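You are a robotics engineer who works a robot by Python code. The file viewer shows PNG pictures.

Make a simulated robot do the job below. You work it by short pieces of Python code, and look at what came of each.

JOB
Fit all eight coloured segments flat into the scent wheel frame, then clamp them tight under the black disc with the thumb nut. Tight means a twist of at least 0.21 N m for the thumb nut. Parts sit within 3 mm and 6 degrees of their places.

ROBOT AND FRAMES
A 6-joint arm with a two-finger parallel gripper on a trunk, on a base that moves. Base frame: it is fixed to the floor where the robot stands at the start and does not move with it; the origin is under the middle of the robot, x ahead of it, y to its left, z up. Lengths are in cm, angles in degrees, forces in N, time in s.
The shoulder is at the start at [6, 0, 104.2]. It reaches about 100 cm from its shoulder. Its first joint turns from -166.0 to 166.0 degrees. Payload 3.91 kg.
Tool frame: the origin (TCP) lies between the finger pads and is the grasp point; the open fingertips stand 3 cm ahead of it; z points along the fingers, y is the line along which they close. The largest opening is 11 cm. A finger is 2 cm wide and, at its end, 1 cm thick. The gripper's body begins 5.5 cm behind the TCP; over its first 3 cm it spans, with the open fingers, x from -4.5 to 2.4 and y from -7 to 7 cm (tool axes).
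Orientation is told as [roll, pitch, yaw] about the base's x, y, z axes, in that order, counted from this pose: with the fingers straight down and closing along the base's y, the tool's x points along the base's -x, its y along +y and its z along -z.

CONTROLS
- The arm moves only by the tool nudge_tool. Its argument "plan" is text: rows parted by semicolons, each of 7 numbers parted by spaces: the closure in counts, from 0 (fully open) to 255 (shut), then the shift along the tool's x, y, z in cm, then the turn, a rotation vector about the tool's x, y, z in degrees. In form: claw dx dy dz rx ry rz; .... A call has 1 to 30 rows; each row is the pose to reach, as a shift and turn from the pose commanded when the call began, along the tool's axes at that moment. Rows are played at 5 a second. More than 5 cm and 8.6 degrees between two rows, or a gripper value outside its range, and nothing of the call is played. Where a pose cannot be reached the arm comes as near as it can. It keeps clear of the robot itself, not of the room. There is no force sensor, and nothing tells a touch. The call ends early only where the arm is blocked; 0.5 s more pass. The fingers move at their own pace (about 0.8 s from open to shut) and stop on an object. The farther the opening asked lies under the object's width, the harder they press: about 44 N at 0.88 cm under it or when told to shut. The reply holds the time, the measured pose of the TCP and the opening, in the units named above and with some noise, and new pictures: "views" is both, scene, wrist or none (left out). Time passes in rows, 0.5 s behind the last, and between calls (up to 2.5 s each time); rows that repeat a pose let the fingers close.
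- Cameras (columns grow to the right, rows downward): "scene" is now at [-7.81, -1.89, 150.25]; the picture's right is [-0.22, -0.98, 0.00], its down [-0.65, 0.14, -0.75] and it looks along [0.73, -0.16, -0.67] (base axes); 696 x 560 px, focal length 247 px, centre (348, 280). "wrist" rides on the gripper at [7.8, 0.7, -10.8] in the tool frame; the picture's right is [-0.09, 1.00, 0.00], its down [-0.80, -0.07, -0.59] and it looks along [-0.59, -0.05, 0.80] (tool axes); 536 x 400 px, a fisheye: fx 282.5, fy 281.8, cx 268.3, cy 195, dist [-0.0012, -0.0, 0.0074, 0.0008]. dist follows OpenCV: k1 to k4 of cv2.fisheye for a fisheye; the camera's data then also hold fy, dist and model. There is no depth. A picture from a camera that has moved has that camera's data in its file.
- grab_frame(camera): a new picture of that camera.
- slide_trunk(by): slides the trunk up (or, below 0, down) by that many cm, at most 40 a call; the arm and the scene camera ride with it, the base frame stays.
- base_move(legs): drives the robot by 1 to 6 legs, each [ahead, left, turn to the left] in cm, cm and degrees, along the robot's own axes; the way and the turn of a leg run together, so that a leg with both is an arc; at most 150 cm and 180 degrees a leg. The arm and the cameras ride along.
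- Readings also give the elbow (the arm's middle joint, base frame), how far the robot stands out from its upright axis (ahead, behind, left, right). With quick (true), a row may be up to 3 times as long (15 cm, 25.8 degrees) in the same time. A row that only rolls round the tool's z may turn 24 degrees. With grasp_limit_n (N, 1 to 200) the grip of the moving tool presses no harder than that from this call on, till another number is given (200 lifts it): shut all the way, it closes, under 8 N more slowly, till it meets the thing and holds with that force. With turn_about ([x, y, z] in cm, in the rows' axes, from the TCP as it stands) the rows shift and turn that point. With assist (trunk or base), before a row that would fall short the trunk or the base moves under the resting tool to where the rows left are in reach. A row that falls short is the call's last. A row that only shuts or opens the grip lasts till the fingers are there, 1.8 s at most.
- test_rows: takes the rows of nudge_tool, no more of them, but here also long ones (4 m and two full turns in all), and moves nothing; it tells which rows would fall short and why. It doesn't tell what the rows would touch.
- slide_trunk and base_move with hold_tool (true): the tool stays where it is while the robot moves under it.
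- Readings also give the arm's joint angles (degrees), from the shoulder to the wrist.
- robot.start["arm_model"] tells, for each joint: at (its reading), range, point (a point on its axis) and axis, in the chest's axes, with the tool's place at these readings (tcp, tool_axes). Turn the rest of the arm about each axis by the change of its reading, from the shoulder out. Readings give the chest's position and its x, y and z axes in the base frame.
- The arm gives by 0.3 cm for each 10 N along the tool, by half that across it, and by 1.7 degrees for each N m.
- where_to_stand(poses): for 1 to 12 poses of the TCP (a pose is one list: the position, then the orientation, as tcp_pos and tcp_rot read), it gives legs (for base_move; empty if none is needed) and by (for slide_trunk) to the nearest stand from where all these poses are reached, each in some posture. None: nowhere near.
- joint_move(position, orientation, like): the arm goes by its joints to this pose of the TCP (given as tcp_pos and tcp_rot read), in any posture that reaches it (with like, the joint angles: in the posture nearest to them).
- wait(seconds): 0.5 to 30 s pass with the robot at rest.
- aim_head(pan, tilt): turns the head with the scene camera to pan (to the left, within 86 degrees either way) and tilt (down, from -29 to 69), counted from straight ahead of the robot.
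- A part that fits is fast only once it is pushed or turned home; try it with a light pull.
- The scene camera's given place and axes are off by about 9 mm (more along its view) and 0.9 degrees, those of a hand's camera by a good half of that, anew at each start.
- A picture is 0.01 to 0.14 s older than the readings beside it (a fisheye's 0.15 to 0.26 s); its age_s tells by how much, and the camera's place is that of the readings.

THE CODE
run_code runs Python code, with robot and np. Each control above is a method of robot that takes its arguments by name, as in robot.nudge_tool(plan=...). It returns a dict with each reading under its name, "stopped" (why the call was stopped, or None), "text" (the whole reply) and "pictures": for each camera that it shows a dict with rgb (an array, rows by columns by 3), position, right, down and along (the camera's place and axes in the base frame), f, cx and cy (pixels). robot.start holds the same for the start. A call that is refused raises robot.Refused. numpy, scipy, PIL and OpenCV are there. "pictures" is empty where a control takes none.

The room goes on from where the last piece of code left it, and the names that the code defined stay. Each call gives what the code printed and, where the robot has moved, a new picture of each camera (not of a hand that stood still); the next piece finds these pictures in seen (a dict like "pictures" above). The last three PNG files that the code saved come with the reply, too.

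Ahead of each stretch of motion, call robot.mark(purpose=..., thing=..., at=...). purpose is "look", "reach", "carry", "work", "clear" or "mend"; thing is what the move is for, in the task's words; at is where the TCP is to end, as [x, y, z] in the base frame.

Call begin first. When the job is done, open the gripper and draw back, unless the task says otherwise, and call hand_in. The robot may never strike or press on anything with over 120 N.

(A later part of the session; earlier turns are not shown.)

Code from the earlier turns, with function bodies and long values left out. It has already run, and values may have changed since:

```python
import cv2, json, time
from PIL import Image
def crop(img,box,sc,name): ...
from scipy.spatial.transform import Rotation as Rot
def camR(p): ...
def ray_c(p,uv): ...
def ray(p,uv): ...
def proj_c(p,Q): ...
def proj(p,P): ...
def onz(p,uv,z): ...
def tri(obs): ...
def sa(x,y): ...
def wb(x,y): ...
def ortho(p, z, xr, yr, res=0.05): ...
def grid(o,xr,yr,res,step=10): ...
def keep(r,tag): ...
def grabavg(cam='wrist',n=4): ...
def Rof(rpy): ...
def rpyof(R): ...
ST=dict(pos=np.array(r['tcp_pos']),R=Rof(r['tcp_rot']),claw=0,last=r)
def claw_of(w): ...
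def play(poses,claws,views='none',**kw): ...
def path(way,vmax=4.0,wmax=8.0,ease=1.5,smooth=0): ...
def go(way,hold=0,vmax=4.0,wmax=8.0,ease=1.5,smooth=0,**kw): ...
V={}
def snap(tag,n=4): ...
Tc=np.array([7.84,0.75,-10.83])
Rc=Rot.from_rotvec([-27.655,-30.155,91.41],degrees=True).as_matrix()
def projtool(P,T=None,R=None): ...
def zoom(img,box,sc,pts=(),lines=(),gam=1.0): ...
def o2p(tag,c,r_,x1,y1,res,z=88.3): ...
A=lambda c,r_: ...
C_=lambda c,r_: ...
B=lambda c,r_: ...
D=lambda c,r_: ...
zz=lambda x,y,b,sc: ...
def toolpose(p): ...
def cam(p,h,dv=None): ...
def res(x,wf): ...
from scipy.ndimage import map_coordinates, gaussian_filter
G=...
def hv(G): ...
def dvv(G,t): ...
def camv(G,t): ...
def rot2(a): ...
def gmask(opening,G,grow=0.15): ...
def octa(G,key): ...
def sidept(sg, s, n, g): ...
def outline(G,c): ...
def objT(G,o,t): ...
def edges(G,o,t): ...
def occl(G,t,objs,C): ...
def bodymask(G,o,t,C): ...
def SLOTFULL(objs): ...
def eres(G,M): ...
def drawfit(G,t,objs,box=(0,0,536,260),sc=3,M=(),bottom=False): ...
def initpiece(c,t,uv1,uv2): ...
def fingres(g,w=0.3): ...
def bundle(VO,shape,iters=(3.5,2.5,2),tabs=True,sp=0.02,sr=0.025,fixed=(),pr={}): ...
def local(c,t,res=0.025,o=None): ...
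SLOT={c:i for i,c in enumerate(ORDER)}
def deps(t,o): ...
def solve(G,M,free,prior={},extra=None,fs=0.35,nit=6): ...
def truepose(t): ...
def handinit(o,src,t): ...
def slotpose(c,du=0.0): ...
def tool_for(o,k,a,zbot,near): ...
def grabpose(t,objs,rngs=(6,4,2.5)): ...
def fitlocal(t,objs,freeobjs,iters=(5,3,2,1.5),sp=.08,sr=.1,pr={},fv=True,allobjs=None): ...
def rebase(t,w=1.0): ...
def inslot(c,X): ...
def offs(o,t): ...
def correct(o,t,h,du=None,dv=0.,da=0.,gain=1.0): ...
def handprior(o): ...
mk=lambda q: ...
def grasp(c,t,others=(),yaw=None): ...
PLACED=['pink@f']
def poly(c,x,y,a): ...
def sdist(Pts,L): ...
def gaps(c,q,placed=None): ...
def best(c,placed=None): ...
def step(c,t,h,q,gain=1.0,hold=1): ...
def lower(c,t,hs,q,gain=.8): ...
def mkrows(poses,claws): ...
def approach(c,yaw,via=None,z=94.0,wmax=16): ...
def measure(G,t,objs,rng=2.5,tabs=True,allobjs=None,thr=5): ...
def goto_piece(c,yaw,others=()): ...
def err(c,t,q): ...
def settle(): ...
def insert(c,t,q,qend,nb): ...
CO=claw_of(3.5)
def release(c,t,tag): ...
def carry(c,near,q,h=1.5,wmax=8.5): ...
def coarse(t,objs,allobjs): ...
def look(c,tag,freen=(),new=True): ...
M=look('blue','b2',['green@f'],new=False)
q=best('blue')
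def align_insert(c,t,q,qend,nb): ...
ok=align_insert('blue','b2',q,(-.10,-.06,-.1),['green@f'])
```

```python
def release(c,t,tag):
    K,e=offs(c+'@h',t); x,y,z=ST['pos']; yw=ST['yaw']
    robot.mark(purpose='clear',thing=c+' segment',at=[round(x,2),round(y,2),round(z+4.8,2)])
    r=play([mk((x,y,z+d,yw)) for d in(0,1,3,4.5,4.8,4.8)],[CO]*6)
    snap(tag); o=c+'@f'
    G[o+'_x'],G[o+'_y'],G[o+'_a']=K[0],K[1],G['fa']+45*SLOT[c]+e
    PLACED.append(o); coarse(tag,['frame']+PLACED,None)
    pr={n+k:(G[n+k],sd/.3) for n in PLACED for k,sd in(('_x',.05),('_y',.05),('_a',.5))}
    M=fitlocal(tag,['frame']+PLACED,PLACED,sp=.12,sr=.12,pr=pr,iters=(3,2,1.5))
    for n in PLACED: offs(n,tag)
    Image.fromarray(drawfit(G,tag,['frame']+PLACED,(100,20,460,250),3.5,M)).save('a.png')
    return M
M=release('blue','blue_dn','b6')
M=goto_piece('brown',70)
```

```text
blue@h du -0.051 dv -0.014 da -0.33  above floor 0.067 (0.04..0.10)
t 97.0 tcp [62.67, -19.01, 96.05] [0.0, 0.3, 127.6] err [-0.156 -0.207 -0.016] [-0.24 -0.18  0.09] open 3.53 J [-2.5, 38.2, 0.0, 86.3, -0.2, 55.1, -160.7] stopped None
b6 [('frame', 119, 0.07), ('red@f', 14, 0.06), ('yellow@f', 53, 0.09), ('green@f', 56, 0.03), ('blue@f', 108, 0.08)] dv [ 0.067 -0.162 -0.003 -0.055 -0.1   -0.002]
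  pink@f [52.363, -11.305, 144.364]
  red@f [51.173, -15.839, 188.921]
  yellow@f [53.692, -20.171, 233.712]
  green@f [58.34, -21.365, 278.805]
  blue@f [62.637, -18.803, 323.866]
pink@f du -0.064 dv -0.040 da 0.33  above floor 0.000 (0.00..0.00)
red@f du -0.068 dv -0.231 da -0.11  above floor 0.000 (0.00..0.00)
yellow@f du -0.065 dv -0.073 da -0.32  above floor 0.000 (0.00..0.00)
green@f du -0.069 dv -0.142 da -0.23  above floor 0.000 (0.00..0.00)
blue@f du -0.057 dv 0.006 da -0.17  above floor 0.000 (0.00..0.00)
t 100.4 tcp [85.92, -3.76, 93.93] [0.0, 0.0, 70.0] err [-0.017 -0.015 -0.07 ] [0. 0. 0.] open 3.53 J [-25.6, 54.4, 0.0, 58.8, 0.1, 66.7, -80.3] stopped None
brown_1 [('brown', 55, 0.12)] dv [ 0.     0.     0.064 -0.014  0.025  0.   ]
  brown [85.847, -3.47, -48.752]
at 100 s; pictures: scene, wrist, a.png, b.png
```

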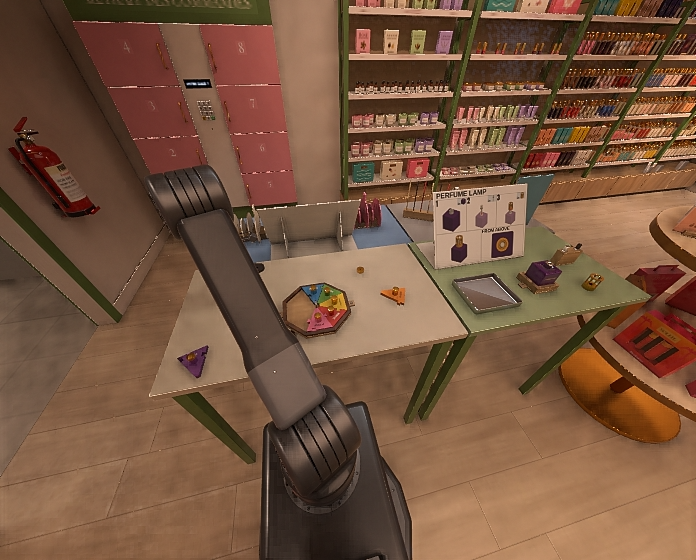

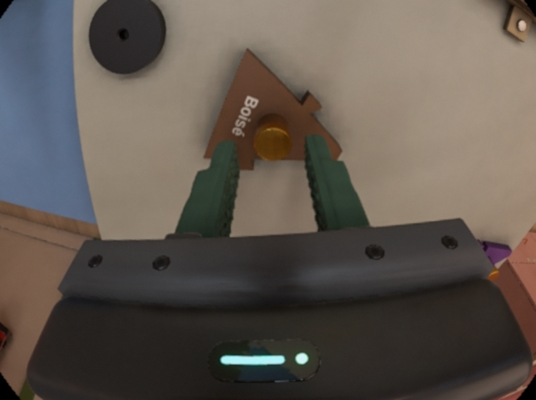

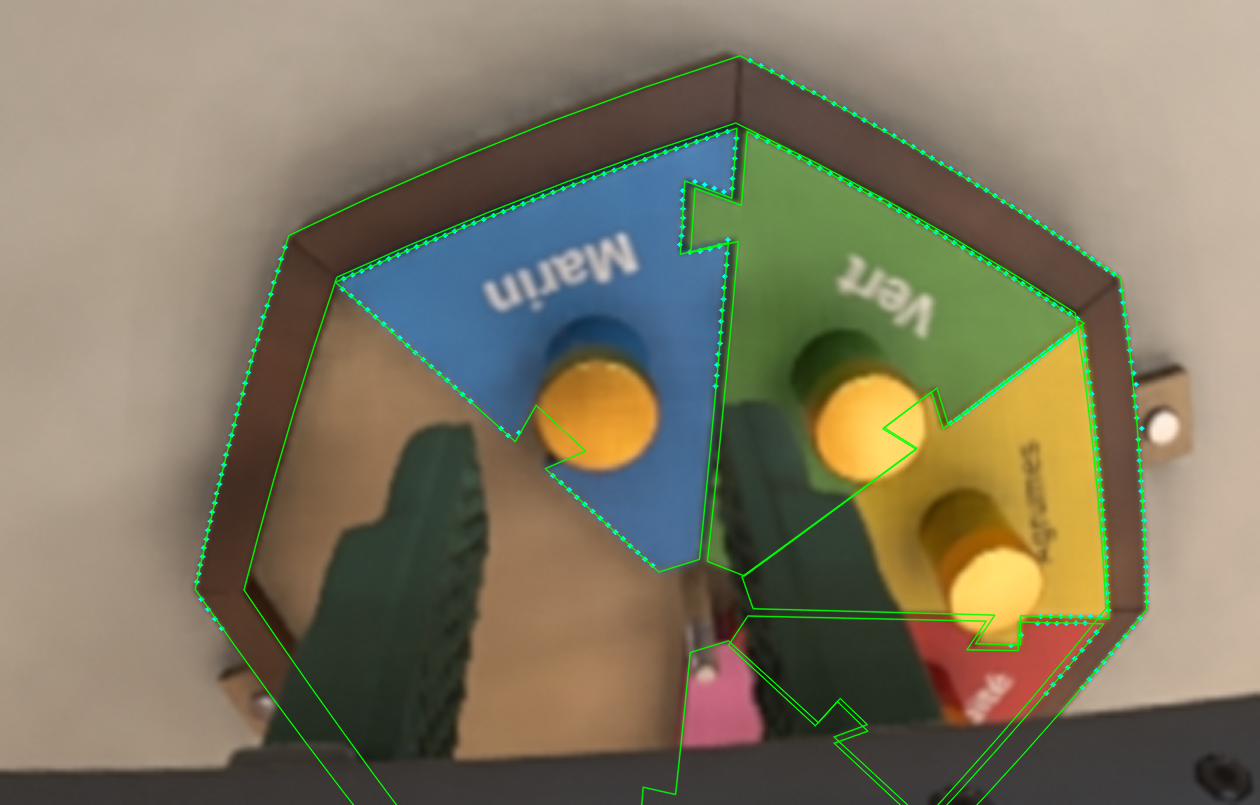

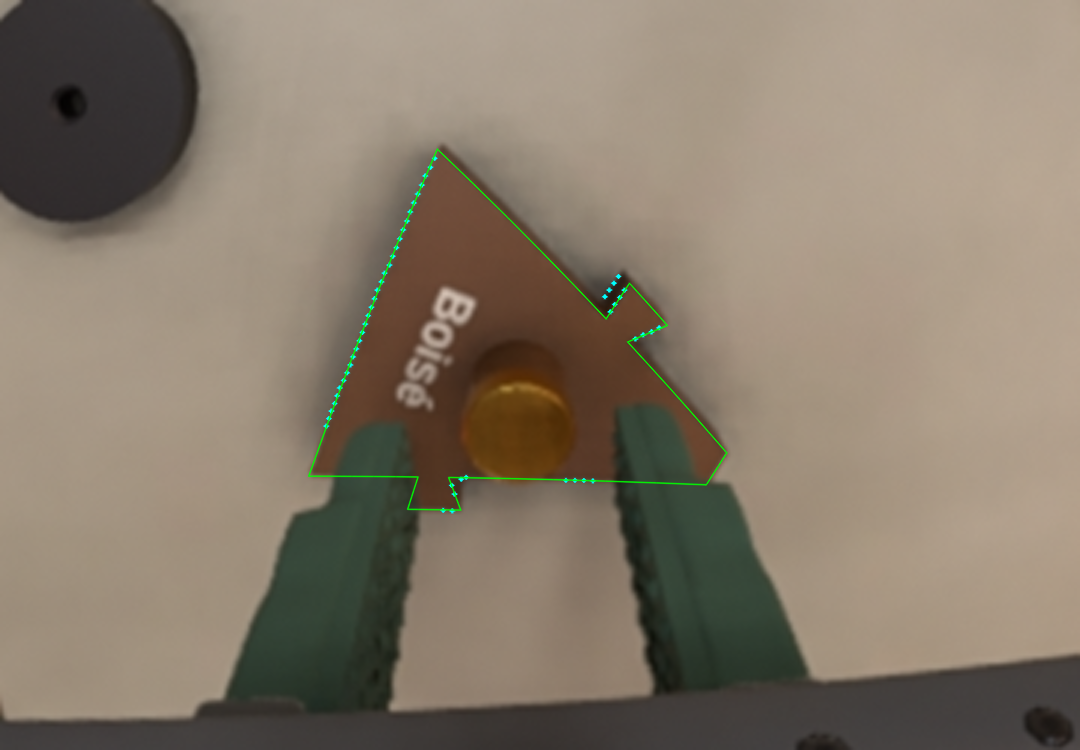

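```python
def _measure(G,t,objs,rng=2.5,tabs=True,allobjs=None,thr=5):
    p=V[t]; C=camv(G,t); allobjs=allobjs or objs
    if 'f32' not in p: p['f32']=gaussian_filter(p['rgb'].astype(np.float32),(0.5,0.5,0))
    im=p['f32']; m0=gmask(p.get('opening',11.0),G)|occl(G,t,allobjs,C)
    out=[]; coarse_=rng>2.6; bm={}
    def BM(o):
        if o not in bm: bm[o]=bodymask(G,o,t,C)
        return bm[o]
    for o in objs:
        m=m0.copy()
        for o2 in allobjs:
            if '@h' in o2 and o2!=o: m|=BM(o2)
            if o=='frame' and '@f' in o2: m|=BM(o2)
        full=SLOTFULL(allobjs)
        A,B,dn,kinds=edges(G,o,t); S=[]
        for i,(a,b,d,k) in enumerate(zip(A,B,dn,kinds)):
            if k=='t' and (not tabs or coarse_): continue
            if o=='brown@f' and k=='o': continue
            Lg=np.linalg.norm(b-a); e=(b-a)/Lg; nrm=np.cross(e,-d/np.linalg.norm(d))
            pl=np.linalg.norm(proj(C,a)-proj(C,b))
            if pl<7 or pl>1000: continue
            mg=2.8/pl; fs=np.linspace(mg,1-mg,max(1,int(pl/3)))
            for f in fs:
                X=a+f*(b-a); facing=nrm@(C['position']-X)>0
                if k=='fi' and i==8 and abs((0.5-f)*Lg-G['kv'])<1.2: continue
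                u=proj(C,np.array([X,X+.01*e,X+d,X+.01*nrm])); tg=u[1]-u[0]; tg/=np.linalg.norm(tg); n=np.array([-tg[1],tg[0]])
                if n@(u[3]-u[0])<0: n=-n
                wall=abs((u[2]-u[0])@n)
                infr=('@f' in o) or (k=='fi' and (i-8) in full) or ('@h' in o and 'frame' in allobjs and (X+d)[2]<G['zfl']+G['th']+.1)
                if k=='fo' and facing:
                    if wall>1.0: continue
                    lv=[(0,.4,1)]
                elif not facing: lv=[(0,1.0,1 if k=='fo' else 0)]
                elif '@f' in o and k=='o': lv=[(0,.7,-1)]
                elif wall>(2.0 if coarse_ else 3.0): lv=[(0,.7,-1)]+([] if infr else [(1,.7,0 if '@h' in o else 1)])
                elif not infr and o!='frame' and 'frame' not in allobjs and not o.startswith('yellow'): lv=[(1,.45,1)]
                else: continue
                for l,w,pol in lv:
                    q=u[0] if l==0 else u[2]
                    if not(3<q[0]<532 and 3<q[1]<396): continue
                    rg=min(rng,max(1,wall*.5)) if (facing and (pol==0 or '@h' in o)) else rng
                    S.append((i,f,l,w,q[0],q[1],n[0],n[1],rg,pol))
        if not S: continue
        S=np.array(S); ds=np.arange(-rng-1,rng+1.01,.25); q=S[:,4:6].copy(); n=S[:,6:8]; tg=np.c_[n[:,1],-n[:,0]]
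        prof=0
        for j in(-1,0,1):
            U=q[:,None]+ds[None,:,None]*n[:,None]+j*tg[:,None]
            prof=prof+np.stack([map_coordinates(im[...,c],[U[...,1],U[...,0]],order=3,mode='nearest') for c in range(3)],-1)/3
        U=q[:,None]+np.array([-1.5,0,1.5])[None,:,None]*n[:,None]
        bad=map_coordinates(m,[U[...,1],U[...,0]],order=0,mode='nearest').any(1)
        dg=np.gradient(prof,.25,axis=1); gr=np.linalg.norm(dg,axis=2); lum=dg.sum(2)
        for j in range(len(S)):
            if bad[j]: continue
            g_=gr[j]; pk=[k for k in range(1,len(ds)-1) if g_[k]>=g_[k-1] and g_[k]>g_[k+1] and abs(ds[k])<=S[j,8] and g_[k]>thr and lum[j,k]*S[j,9]>=0]
            if not pk: continue
            k=max(pk,key=lambda k:g_[k]*np.exp(-.5*(ds[k]/S[j,8])**2)); d=ds[k]+.25*.5*(g_[k-1]-g_[k+1])/(g_[k-1]-2*g_[k]+g_[k+1])
            S[j,4:6]+=d*n[j]; S[j,8]=-1
        S=S[S[:,8]<0]
        if len(S): out.append((t,o,S))
    return out
M=fitlocal('brown_1',['brown'],['brown'],iters=(2,1.5))
M=grasp('brown','brown_1',[]); Image.fromarray(drawfit(G,'brown_g',['brown@h'],(160,20,400,240),4,M)).save('b.png')
```

```text
brown_1 [('brown', 100, 0.07)] dv [ 0.     0.     0.04  -0.018  0.027  0.   ]
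  brown [85.834, -3.482, -48.766]
rebase [ 0.024  0.119 -0.139] [ 0.129  0.163 -0.083]
t 102.1 tcp [85.62, -3.68, 90.4] [0.0, 0.0, 70.0] err [-0.214 -0.198  0.261] [0. 0. 0.] open 2.05 J [-25.6, 56.8, 0.0, 60.5, 0.0, 62.7, -80.3] stopped None
brown_g [('brown@t', 124, 0.08)] dv [ 0.    -0.    -0.016 -0.023  0.035 -0.   ]
  brown@t [85.684, -3.483, -48.607]
brown@h [ 0.138  0.049 -3.461] -118.60560514016639 -0.22234462237675956 0.029508488791624765
at 102 s; pictures: scene, wrist, b.png
```

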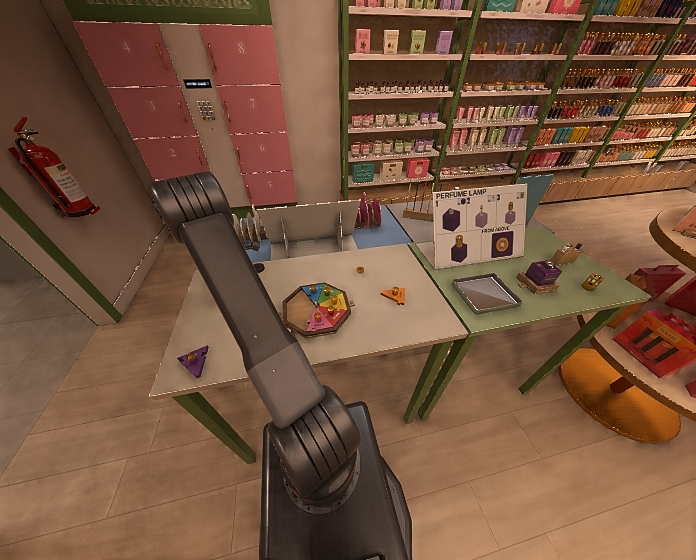

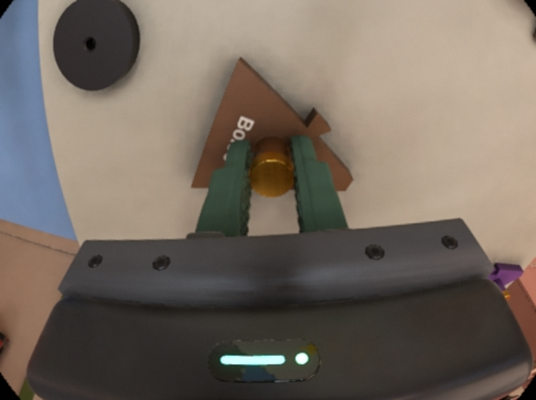

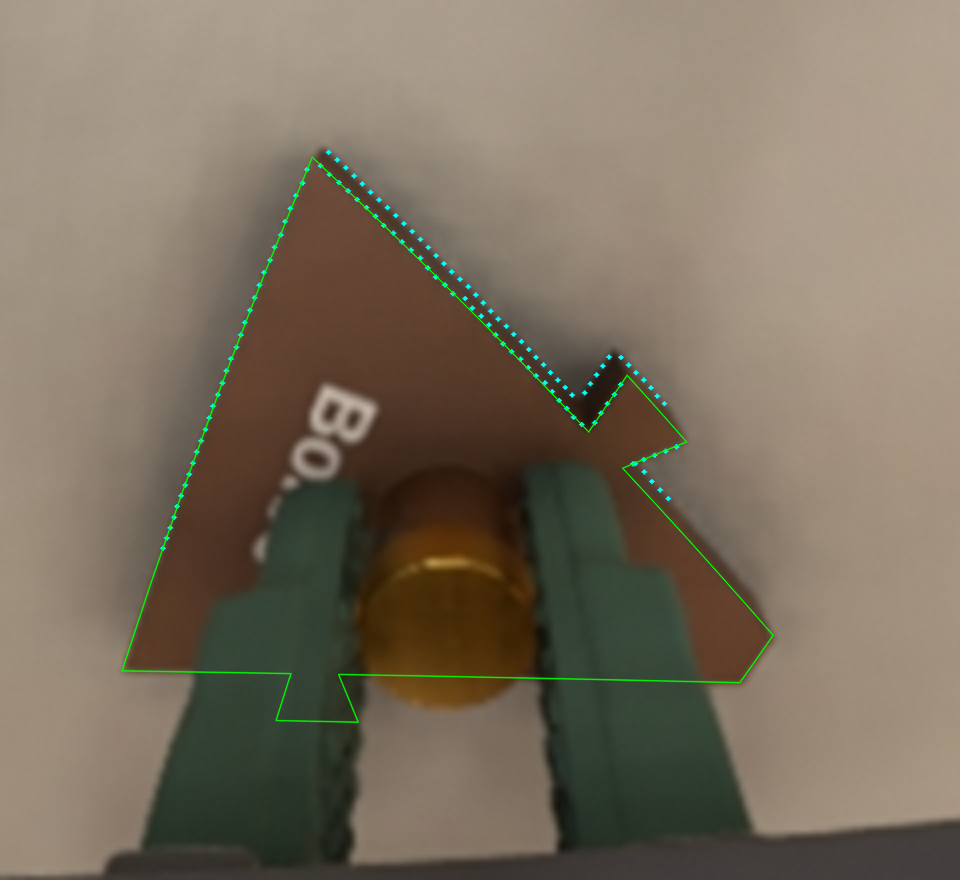

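```python
def gmask(opening,G,grow=0.08):
    m=np.zeros((400,536),np.uint8)
    cv2.fillPoly(m,[np.array([(0,236),(70,234),(200,233),(300,229),(400,221),(470,213),(536,213),(536,400),(0,400)])],1)
    h=hv(G); T=Tc+h[:3]; R=Rot.from_rotvec(h[3:],degrees=True).as_matrix()@Rc
    for sg in(-1,1):
        for z0,z1,t0,t1,w in((3.05,1.3,1.05,1.12,1.03),(1.4,-1,1.45,1.45,1.1),(-1,-5.5,1.45,1.45,1.2)):
            P=[(x*(w+grow),sg*(opening/2+y),z) for z,t in((z0,t0),(z1,t1),((z0+z1)/2,(t0+t1)/2)) for x in(-1,1) for y in(-grow,t+grow)]
            cv2.fillConvexPoly(m,cv2.convexHull(np.round(projtool(P,T,R)).astype(np.int32)),1)
    yy,xx=np.mgrid[:400,:536]; m[np.hypot(xx-268,yy-195)>295]=1; m[:3]=1; m[:,:3]=1; m[:,-3:]=1
    return cv2.dilate(m,np.ones((3,3),np.uint8))
im=V['brown_g']['rgb'].copy(); m=gmask(2.05,G); im[m>0]=(im[m>0]*.6+np.array([80,0,80])).astype(np.uint8)
M=fitlocal('brown_g',['brown@t'],['brown@t'],iters=(2,1.5),sp=.15); handinit('brown@h','brown@t','brown_g')
Image.fromarray(np.hstack([zoom(im,(170,100,370,240),4),drawfit(G,'brown_g',['brown@h'],(170,100,370,240),4,M)])).save('b.png')
```

```text
brown_g [('brown@t', 163, 0.09)] dv [ 0.    -0.    -0.045 -0.1    0.069 -0.   ]
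  brown@t [85.677, -3.489, -48.568]
brown@h [ 0.134  0.054 -3.432] -118.56649962210233 -0.22793282118045607 -0.054351597091968115
at 102 s; pictures: b.png
```

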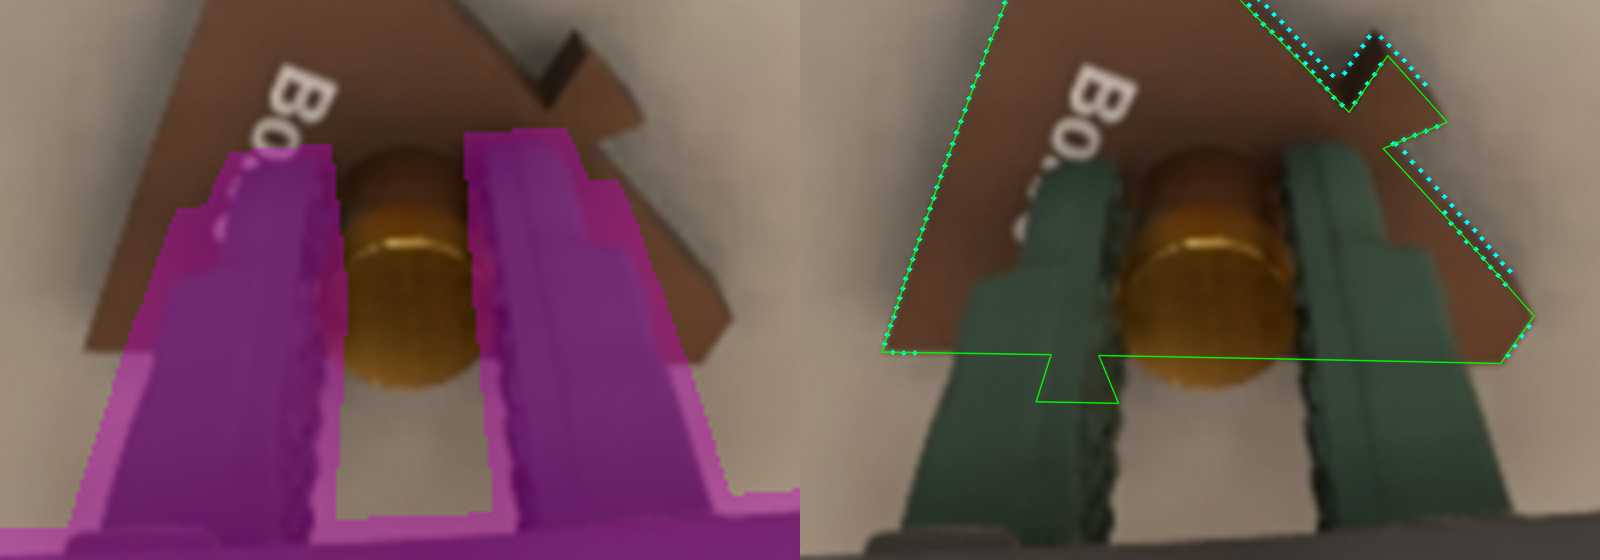

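```python
def carry(c,near,q,h=1.5,wmax=8.5,lifted=0):
    a=G['fa']+45*SLOT[c]; k=np.array([G['fx'],G['fy']])+rot2(a)@np.array([G['uk']+q[0],q[1]])
    tg=tool_for(c+'@h',k,a+q[2],G['zfl']+h,near); print('hover',np.round(tg,2))
    robot.mark(purpose='carry',thing=c+' segment',at=[round(float(v),2) for v in(tg[0],tg[1],tg[2]-h)])
    x,y,z=ST['pos']; z-=lifted; yw=ST['yaw']; d=np.array(tg[:2])-[x,y]; d/=np.linalg.norm(d); dy=tg[3]-yw; e=np.sign(dy)*min(abs(dy)*.1,12)
    way=[(x,y,z+1.3,yw),(x+.7*d[0],y+.7*d[1],z+4.4,yw+.7*e),(x+3.5*d[0],y+3.5*d[1],96.0,yw+2*e),(tg[0]-1.*d[0],tg[1]-1.*d[1],96.0,tg[3]-.1*e),(tg[0],tg[1],94.9,tg[3]),tg]
    P,C,y=path(way,3.2,wmax,2.5,1)
    r=play(P,C); ST['yaw']=y; settle(); return r
q=best('brown')
k,a=slotpose('brown',-.1); robot.mark(purpose='carry',thing='brown segment',at=[round(k[0],2),round(k[1],2),91.3])
x,y,z=ST['pos']; r=go([(x,y,z+1.2,ST['yaw'])],vmax=.8); snap('n1')
Mh=measure(G,'n1',['brown@h'],2.5); e=eres(G,Mh)[0]; print(len(e),np.median(np.abs(e)))
if len(e)>80 and np.median(np.abs(e))<.35:
    r=carry('brown',128,q,lifted=1.2)
    M=look('brown','n2',['blue@f']); q=best('brown')
    Image.fromarray(drawfit(G,'n2',['frame','brown@h']+PLACED,(100,0,460,250),3.5,M)).save('a.png')
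```

```text
best brown [-0.068  0.018  0.041] min gap 0.037
t 103.2 tcp [85.88, -3.88, 91.52] [0.1, 0.0, 70.0] err [ 0.046 -0.398  0.181] [0.03 0.09 0.  ] open 2.05 J [-25.6, 56.1, 0.0, 59.7, 0.0, 64.2, -80.3] stopped None
129 0.09349635243415982
hover [ 63.88 -14.13  92.87 127.64]
t 106.6 tcp [63.74, -14.27, 92.83] [0.0, 0.1, 127.5] err [-0.139 -0.14  -0.04 ] [-0.08 -0.06 -0.14] open 2.05 J [-7.9, 39.3, 0.0, 91.3, -0.1, 49.3, -155.4] stopped None
t 107.1 [63.73, -14.27, 92.83] [-0.1, 0.1, 127.5] 2.05
n2 [('frame', 168, 0.09), ('pink@f', 6, 0.4), ('red@f', 57, 0.33), ('yellow@f', 96, 0.16), ('green@f', 138, 0.24), ('blue@f', 112, 0.04)] dv [-0.045 -0.278 -0.125  0.175 -0.167 -0.104]
  blue@f [62.62, -18.805, 323.638]
 hand residual 147 0.14
blue@f du -0.069 dv -0.005 da -0.39  above floor 0.000 (0.00..0.00)
brown@h du -0.237 dv -0.169 da -0.20  above floor 1.591 (1.56..1.62)
best brown [-0.069  0.021 -0.03 ] min gap 0.036
at 107 s; pictures: scene, wrist, a.png
```

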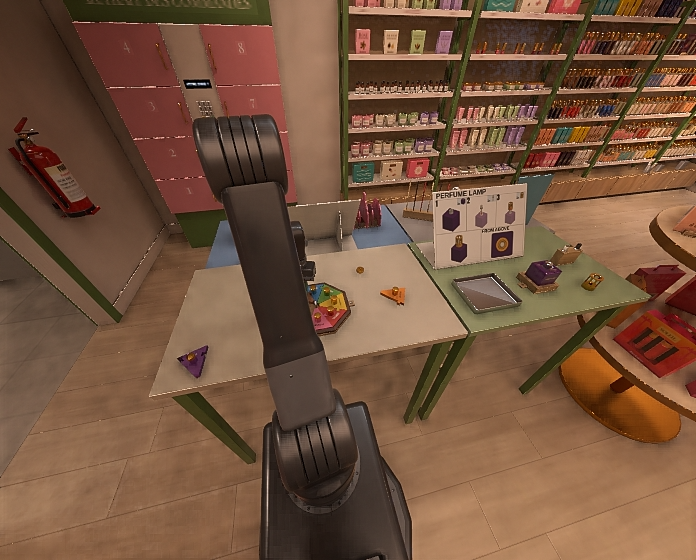

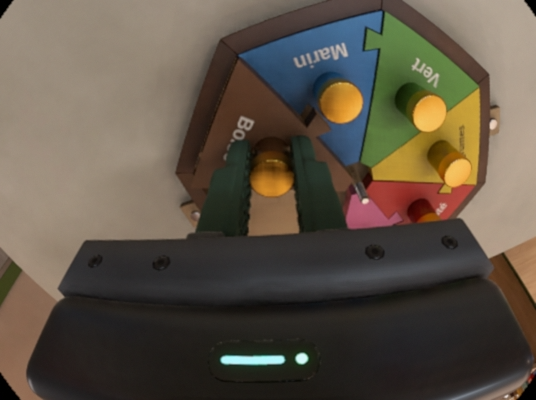

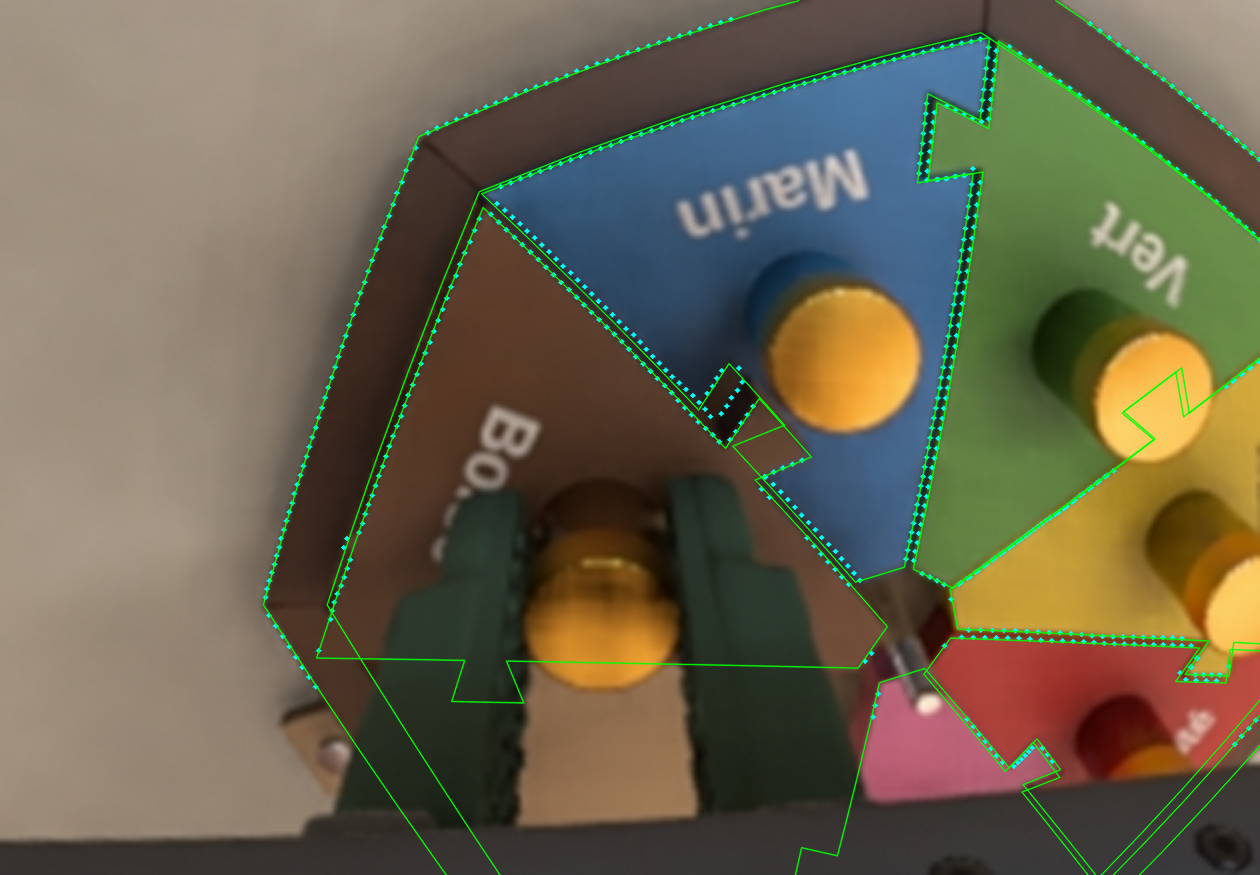

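```python
M=look('brown','n2',['blue@f','green@f','yellow@f','red@f'],new=False); q=best('brown')
ok=align_insert('brown','n2',q,(-.09,-.03,0),['blue@f']); print(ok)
```

```text
n2 [('frame', 169, 0.07), ('pink@f', 6, 0.24), ('red@f', 57, 0.18), ('yellow@f', 98, 0.12), ('green@f', 138, 0.15), ('blue@f', 111, 0.04)] dv [-0.021 -0.265 -0.172  0.113 -0.013  0.011]
  blue@f [62.65, -18.792, 323.753]
  green@f [58.395, -21.357, 278.79]
  yellow@f [53.715, -20.188, 233.734]
  red@f [51.168, -15.931, 189.043]
 hand residual 147 0.14
blue@f du -0.052 dv 0.022 da -0.28  above floor 0.000 (0.00..0.00)
green@f du -0.069 dv -0.087 da -0.24  above floor 0.000 (0.00..0.00)
yellow@f du -0.065 dv -0.044 da -0.30  above floor 0.000 (0.00..0.00)
red@f du -0.048 dv -0.142 da 0.01  above floor 0.000 (0.00..0.00)
brown@h du -0.224 dv -0.163 da -0.08  above floor 1.545 (1.53..1.56)
best brown [-0.06   0.022  0.012] min gap 0.029
brown@h du -0.224 dv -0.163 da -0.08  above floor 1.545 (1.53..1.56)
t 107.7 tcp [63.87, -14.09, 92.63] [0.0, 0.1, 127.5] err [-0.142 -0.169  0.005] [-0.08 -0.06 -0.23] open 2.05 J [-8.1, 39.5, 0.0, 91.3, -0.1, 49.0, -155.2] stopped None
t 108.2 [63.86, -14.09, 92.64] [-0.1, 0.1, 127.5] 2.05
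brown_al [('frame', 166, 0.07), ('pink@f', 7, 0.05), ('red@f', 54, 0.18), ('yellow@f', 97, 0.1), ('green@f', 138, 0.14), ('blue@f', 110, 0.03)] dv [-0.005 -0.168  0.034  0.052 -0.025 -0.052]
 hand residual 154 0.2
brown@h du -0.066 dv -0.029 da -0.08  above floor 1.320 (1.30..1.34)
brown@h du -0.066 dv -0.029 da -0.08  above floor 1.320 (1.30..1.34)
left 0.05156414838386896 1.3198759378845182
brown@h du -0.066 dv -0.029 da -0.08  above floor 1.320 (1.30..1.34)
t 109.0 tcp [63.87, -14.06, 92.18] [-0.1, 0.1, 127.5] err [-0.14  -0.18   0.025] [-0.02 -0.14 -0.31] open 2.05 J [-8.1, 40.0, 0.0, 91.5, -0.1, 48.4, -155.2] stopped None
t 109.5 [63.86, -14.05, 92.19] [-0.1, 0.1, 127.5] 2.05
brown_in [('frame', 169, 0.07), ('pink@f', 6, 0.09), ('red@f', 47, 0.11), ('yellow@f', 98, 0.12), ('green@f', 141, 0.15), ('blue@f', 111, 0.03)] dv [ 0.071 -0.269  0.04  -0.004  0.001 -0.016]
  blue@f [62.648, -18.798, 323.791]
 hand residual 101 0.09
blue@f du -0.050 dv 0.017 da -0.24  above floor 0.000 (0.00..0.00)
brown@h du -0.071 dv -0.016 da -0.08  above floor 0.864 (0.85..0.88)
brown@h du -0.071 dv -0.016 da -0.08  above floor 0.864 (0.85..0.88)
brown@h du -0.071 dv -0.016 da -0.08  above floor 0.864 (0.85..0.88)
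t 110.8 tcp [63.79, -14.0, 91.5] [0.0, -0.1, 128.1] err [-0.203 -0.103  0.209] [0.08 0.06 0.21] open 2.05 J [-8.1, 40.8, 0.0, 91.6, 0.0, 47.8, -155.7] stopped None
t 111.3 [63.79, -14.01, 91.49] [-0.1, -0.2, 128.1] 2.05
brown_dn [('frame', 169, 0.08), ('pink@f', 5, 0.08), ('red@f', 41, 0.09), ('yellow@f', 100, 0.14), ('green@f', 145, 0.19), ('blue@f', 116, 0.07)] dv [ 0.045 -0.156  0.027 -0.06   0.066 -0.026]
  blue@f [62.644, -18.819, 324.001]
 hand residual 102 0.87
blue@f du -0.042 dv -0.003 da -0.03  above floor 0.000 (0.00..0.00)
brown@h du -0.141 dv 0.093 da 0.43  above floor 0.174 (0.16..0.20)
brown@h du -0.141 dv 0.093 da 0.43  above floor 0.174 (0.16..0.20)
False
at 111 s; pictures: scene, wrist, a.png
```

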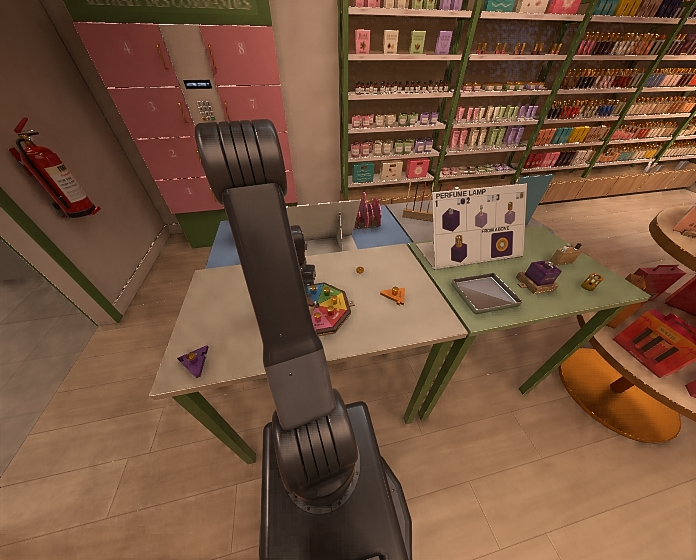

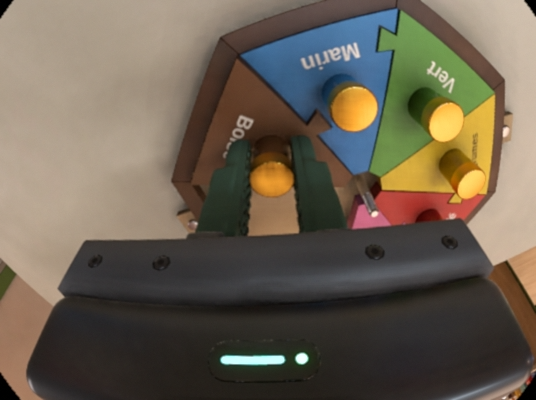

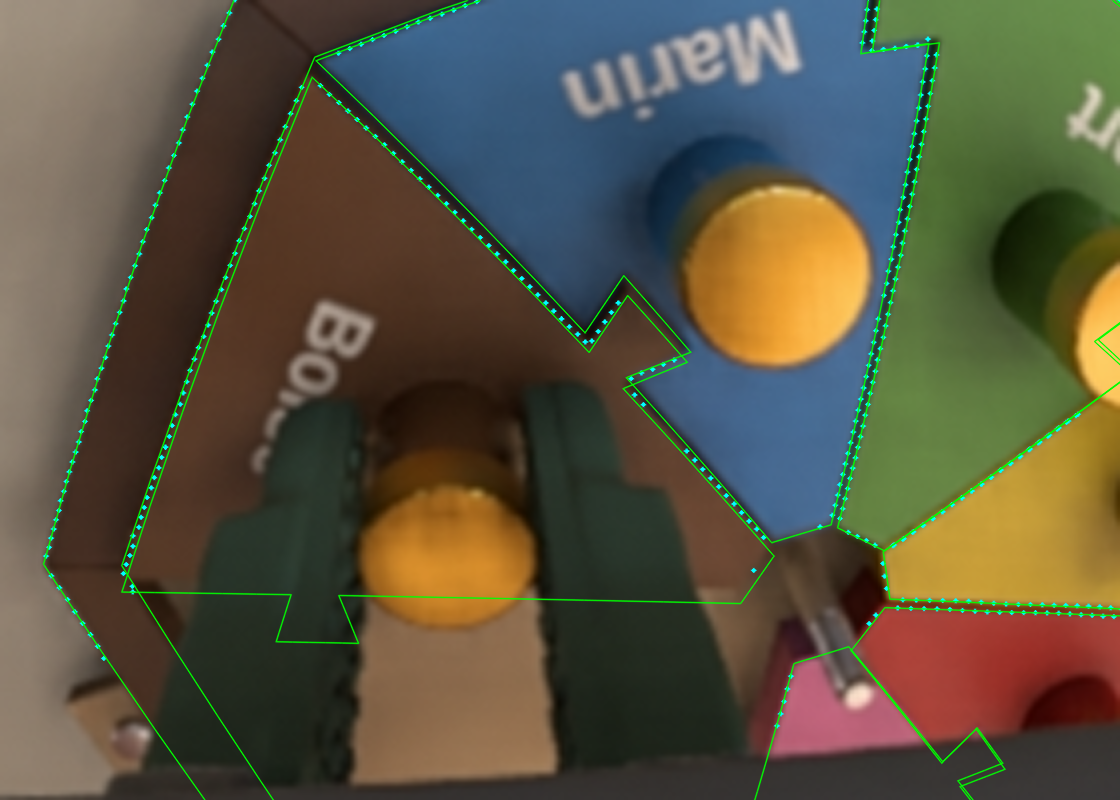

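```python
keepH={k:G[k] for k in G if k.startswith('brown@h')}; print(keepH)
al=['frame']+PLACED+['brown@h']
M=fitlocal('brown_dn',['brown@h'],['brown@h'],fv=False,allobjs=al,iters=(5,4,3,2,1.5),pr={'brown@h_rx':(0,20),'brown@h_ry':(0,20),'brown@h_z':(-3.43,.3)}); offs('brown@h','brown_dn')
P,R=objT(G,'brown@h','brown_dn'); L,_=outline(G,'brown'); W=P+np.c_[L,np.full(len(L),-G['th'])]@R.T; print(np.c_[inslot('brown',W),W[:,2]-G['zfl']])
Image.fromarray(np.hstack([zoom(V[t]['rgb'],(165,30,385,240),4,gam=.6) for t in('brown_in','brown_dn')])).save('a.png')
Image.fromarray(drawfit(G,'brown_dn',['brown@h'],(160,40,440,240),4,M)).save('b.png')
```

```text
{'brown@h_x': np.float64(0.134409055592832), 'brown@h_y': np.float64(0.053706283546370456), 'brown@h_z': np.float64(-3.43229552019951), 'brown@h_a': np.float64(-118.56649962210233), 'brown@h_rx': np.float64(-0.22793282118045607), 'brown@h_ry': np.float64(-0.054351597091968115)}
brown_dn [('brown@h', 108, 0.07)] dv [ 0.045 -0.156  0.027 -0.06   0.066 -0.026]
  brown@h [0.026, 0.032, -118.579, -3.473, -0.015, 3.063]
brown@h du -0.043 dv -0.046 da 0.46  above floor 0.134 (-0.03..0.40)
[[ 1.248 -0.565  0.035]
 [ 4.666 -1.949  0.178]
 [ 4.07  -2.672  0.196]
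 [ 5.252 -3.151  0.245]
 [ 5.33  -2.218  0.205]
 [10.006 -4.111  0.4  ]
 [ 9.95   4.075  0.036]
 [ 7.538  3.055  0.024]
 [ 7.448  3.987 -0.019]
 [ 6.272  3.489 -0.025]
 [ 6.877  2.776  0.021]
 [ 1.241  0.391 -0.007]
 [ 1.248 -0.565  0.035]]
at 111 s; pictures: a.png, b.png
```

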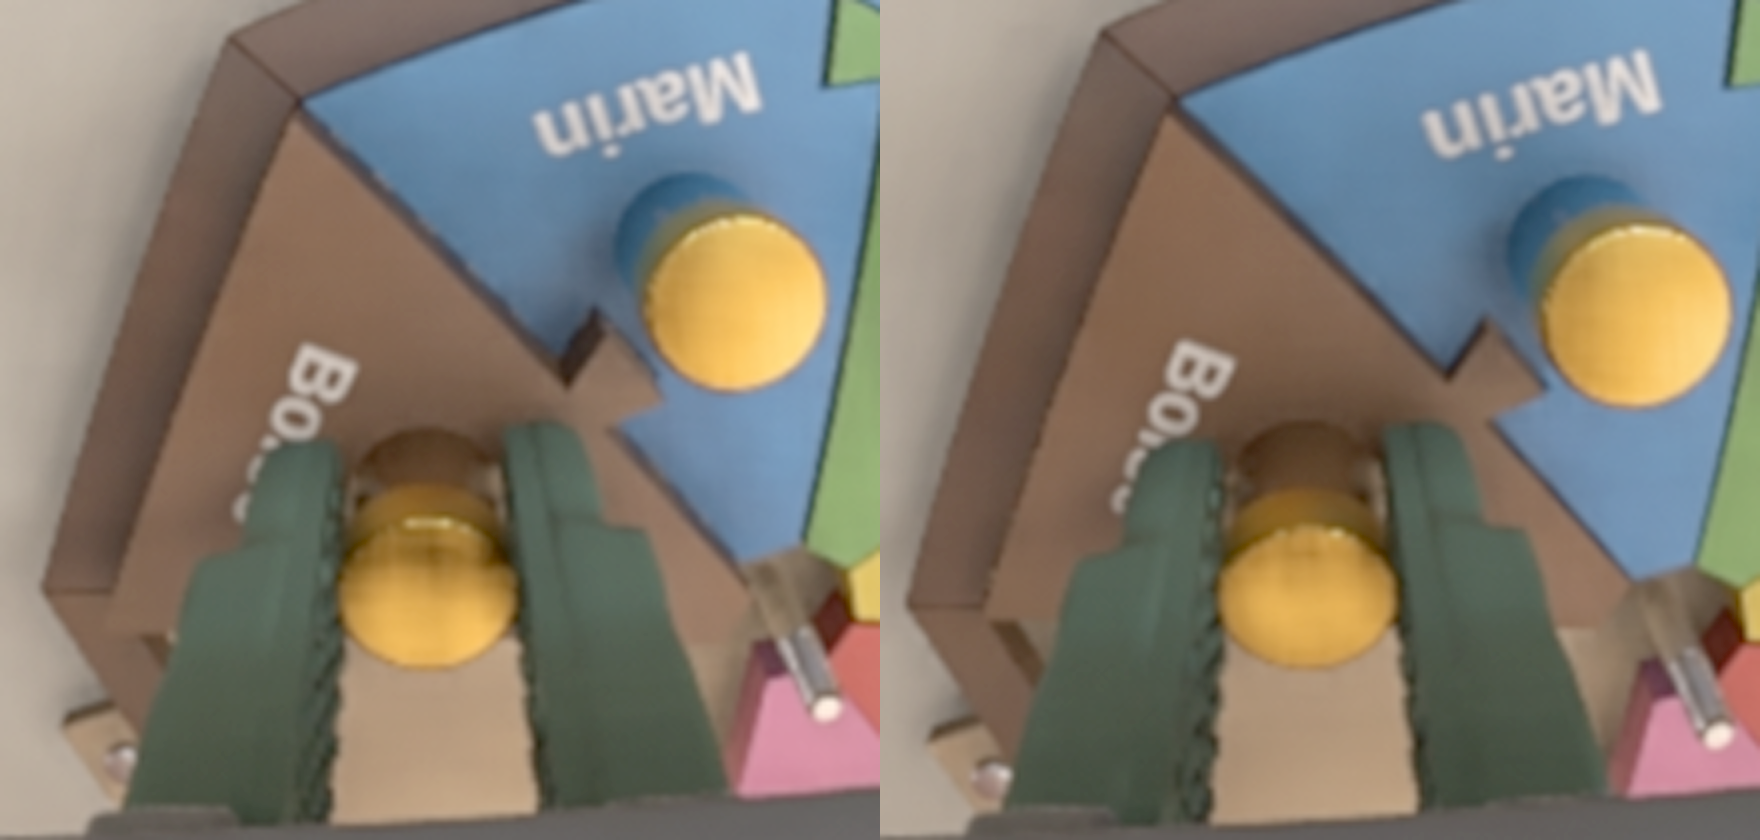

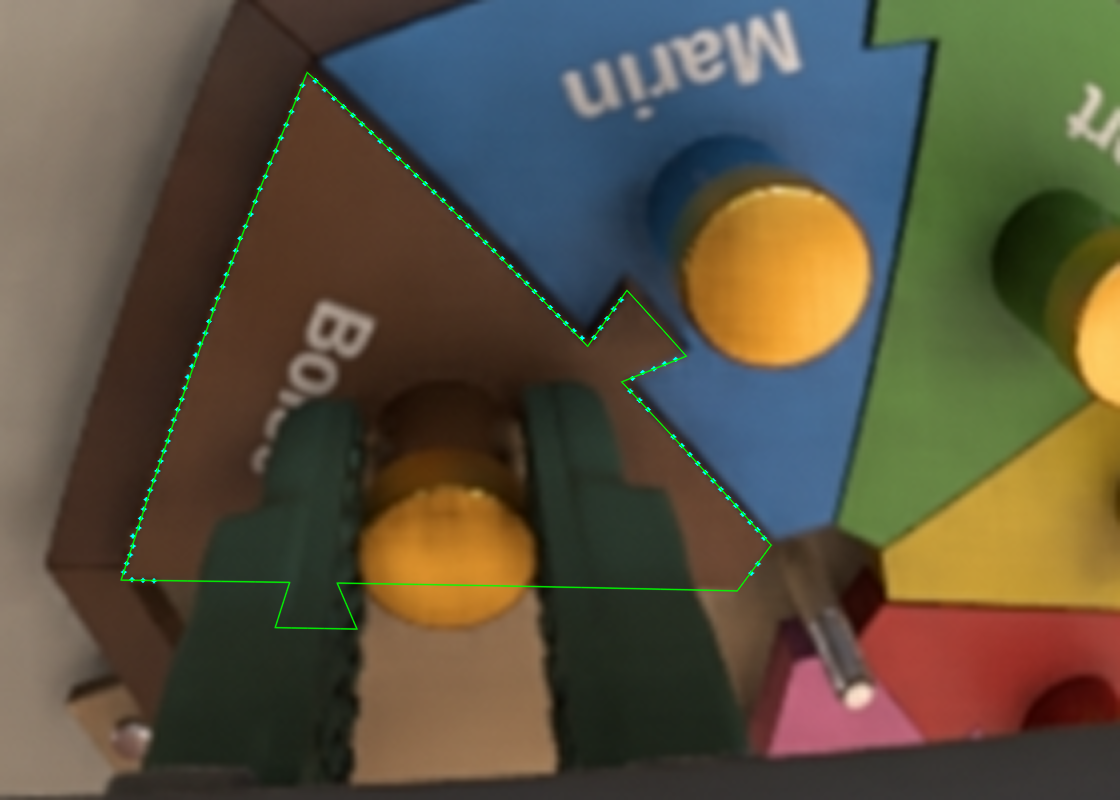

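```python
robot.mark(purpose='work',thing='brown segment',at=[round(float(v),2) for v in ST['pos']-[0,0,.2]])
lower('brown','brown_dn',[.04,-.05],(-.10,-.03,.1),gain=1.0); settle()
M=look('brown','brown_dn2',['blue@f'])
M=fitlocal('brown_dn2',['brown@h'],['brown@h'],fv=False,allobjs=al,iters=(5,4,3,2,1.5),pr={'brown@h_rx':(0,20),'brown@h_ry':(0,20),'brown@h_z':(-3.43,.3)}); offs('brown@h','brown_dn2')
Image.fromarray(drawfit(G,'brown_dn2',['brown@h'],(160,40,440,240),4,M)).save('b.png')
```

```text
brown@h du -0.043 dv -0.046 da 0.46  above floor 0.134 (-0.03..0.40)
t 111.7 tcp [63.79, -14.0, 91.49] [-0.1, -0.1, 127.8] err [-0.144 -0.11   0.383] [ 0.14 -0.02  0.27] open 2.05 J [-8.1, 40.8, 0.0, 91.7, 0.1, 47.6, -155.7] stopped None
t 112.2 [63.8, -14.01, 91.47] [-0.1, -0.1, 127.9] 2.05
brown_dn2 [('frame', 168, 0.07), ('pink@f', 5, 0.05), ('red@f', 40, 0.13), ('yellow@f', 99, 0.13), ('green@f', 146, 0.2), ('blue@f', 117, 0.06)] dv [-0.058 -0.236 -0.11   0.005  0.01   0.03 ]
  blue@f [62.645, -18.82, 323.985]
 hand residual 107 0.12
blue@f du -0.041 dv -0.003 da -0.05  above floor 0.000 (0.00..0.00)
brown@h du -0.027 dv -0.056 da 0.22  above floor 0.114 (-0.05..0.40)
brown_dn2 [('brown@h', 110, 0.07)] dv [-0.058 -0.236 -0.11   0.005  0.01   0.03 ]
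  brown@h [0.037, 0.028, -118.621, -3.459, -0.734, 2.962]
brown@h du -0.018 dv -0.036 da 0.21  above floor 0.129 (-0.08..0.42)
at 112 s; pictures: scene, wrist, b.png
```

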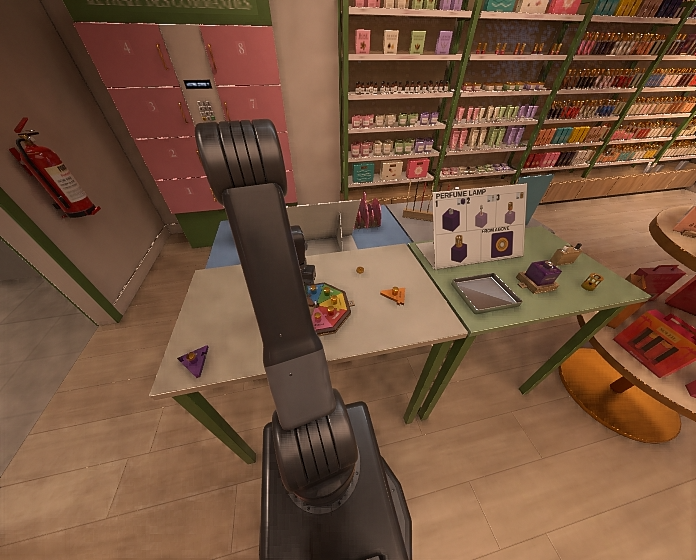

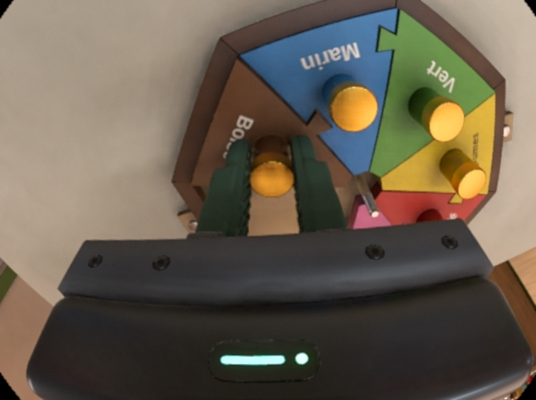

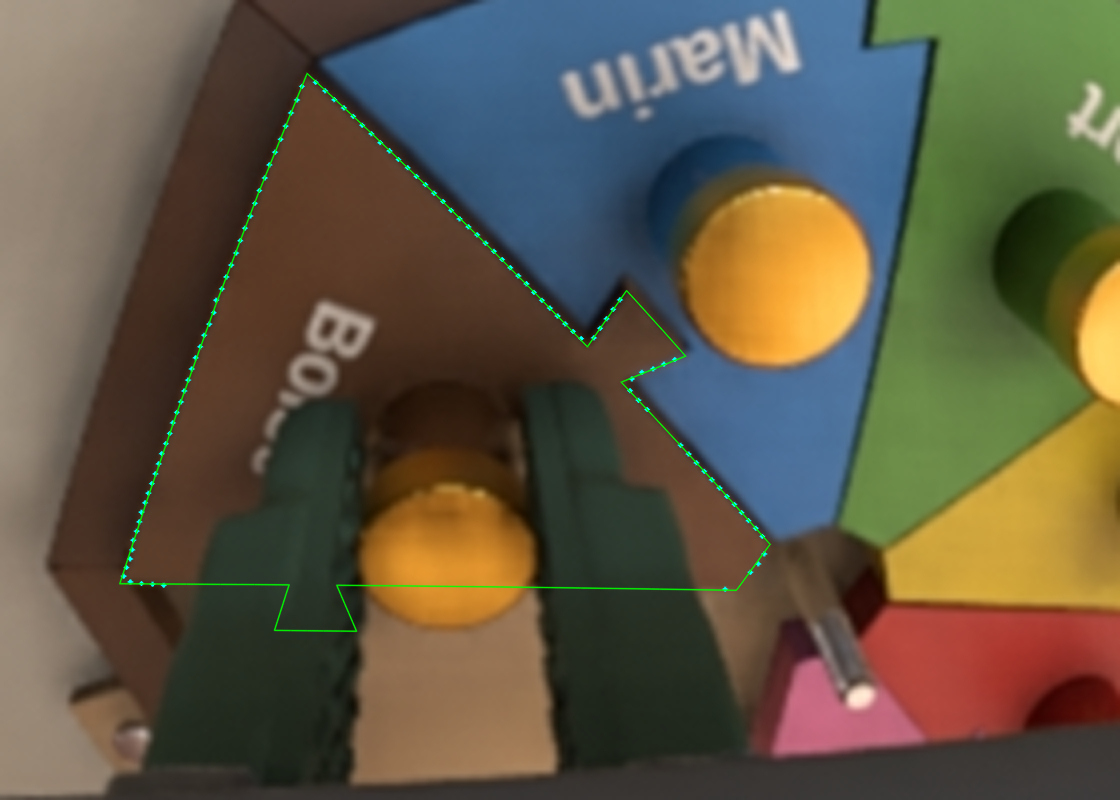

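```python
x,y,z=ST['pos']; yw=ST['yaw']
robot.mark(purpose='clear',thing='brown segment',at=[round(x,2),round(y,2),round(z+5.1,2)])
r=play([mk((x,y,z,yw)),mk((x,y,z+.35,yw))],[CO]*2); settle()
M=look('brown','brown_op',['blue@f'])
M=fitlocal('brown_op',['brown@h'],['brown@h'],fv=False,allobjs=al,iters=(6,4,3,2,1.5),pr={'brown@h_rx':(0,20),'brown@h_ry':(0,20),'brown@h_z':(-3.5,.5)}); offs('brown@h','brown_op')
Image.fromarray(drawfit(G,'brown_op',['brown@h'],(160,40,440,240),4,M)).save('b.png')
Image.fromarray(zoom(V['brown_op']['rgb'],(165,30,405,240),5,gam=.6)).save('a.png')
```

```text
t 113.4 tcp [63.74, -14.19, 91.63] [0.0, -0.1, 127.9] err [-0.194 -0.3    0.173] [0.08 0.06 0.37] open 3.54 J [-7.8, 40.7, 0.0, 91.5, 0.1, 47.7, -155.8] stopped None
t 113.9 [63.75, -14.18, 91.61] [0.0, -0.1, 127.9] 3.54
brown_op [('frame', 167, 0.09), ('red@f', 39, 0.13), ('yellow@f', 100, 0.12), ('green@f', 146, 0.19), ('blue@f', 116, 0.06)] dv [ 0.012 -0.155  0.059 -0.029 -0.05   0.108]
  blue@f [62.643, -18.823, 323.991]
 hand residual 39 0.45
blue@f du -0.040 dv -0.007 da -0.04  above floor 0.000 (0.00..0.00)
brown@h du -0.072 dv -0.242 da 0.19  above floor 0.151 (-0.05..0.44)
brown_op [('brown@h', 73, 0.05)] dv [ 0.012 -0.155  0.059 -0.029 -0.05   0.108]
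  brown@h [0.232, -0.107, -118.245, -3.633, 0.486, -0.052]
brown@h du -0.096 dv 0.035 da 0.50  above floor -0.025 (-0.06..0.02)
at 114 s; pictures: scene, wrist, b.png, a.png
```

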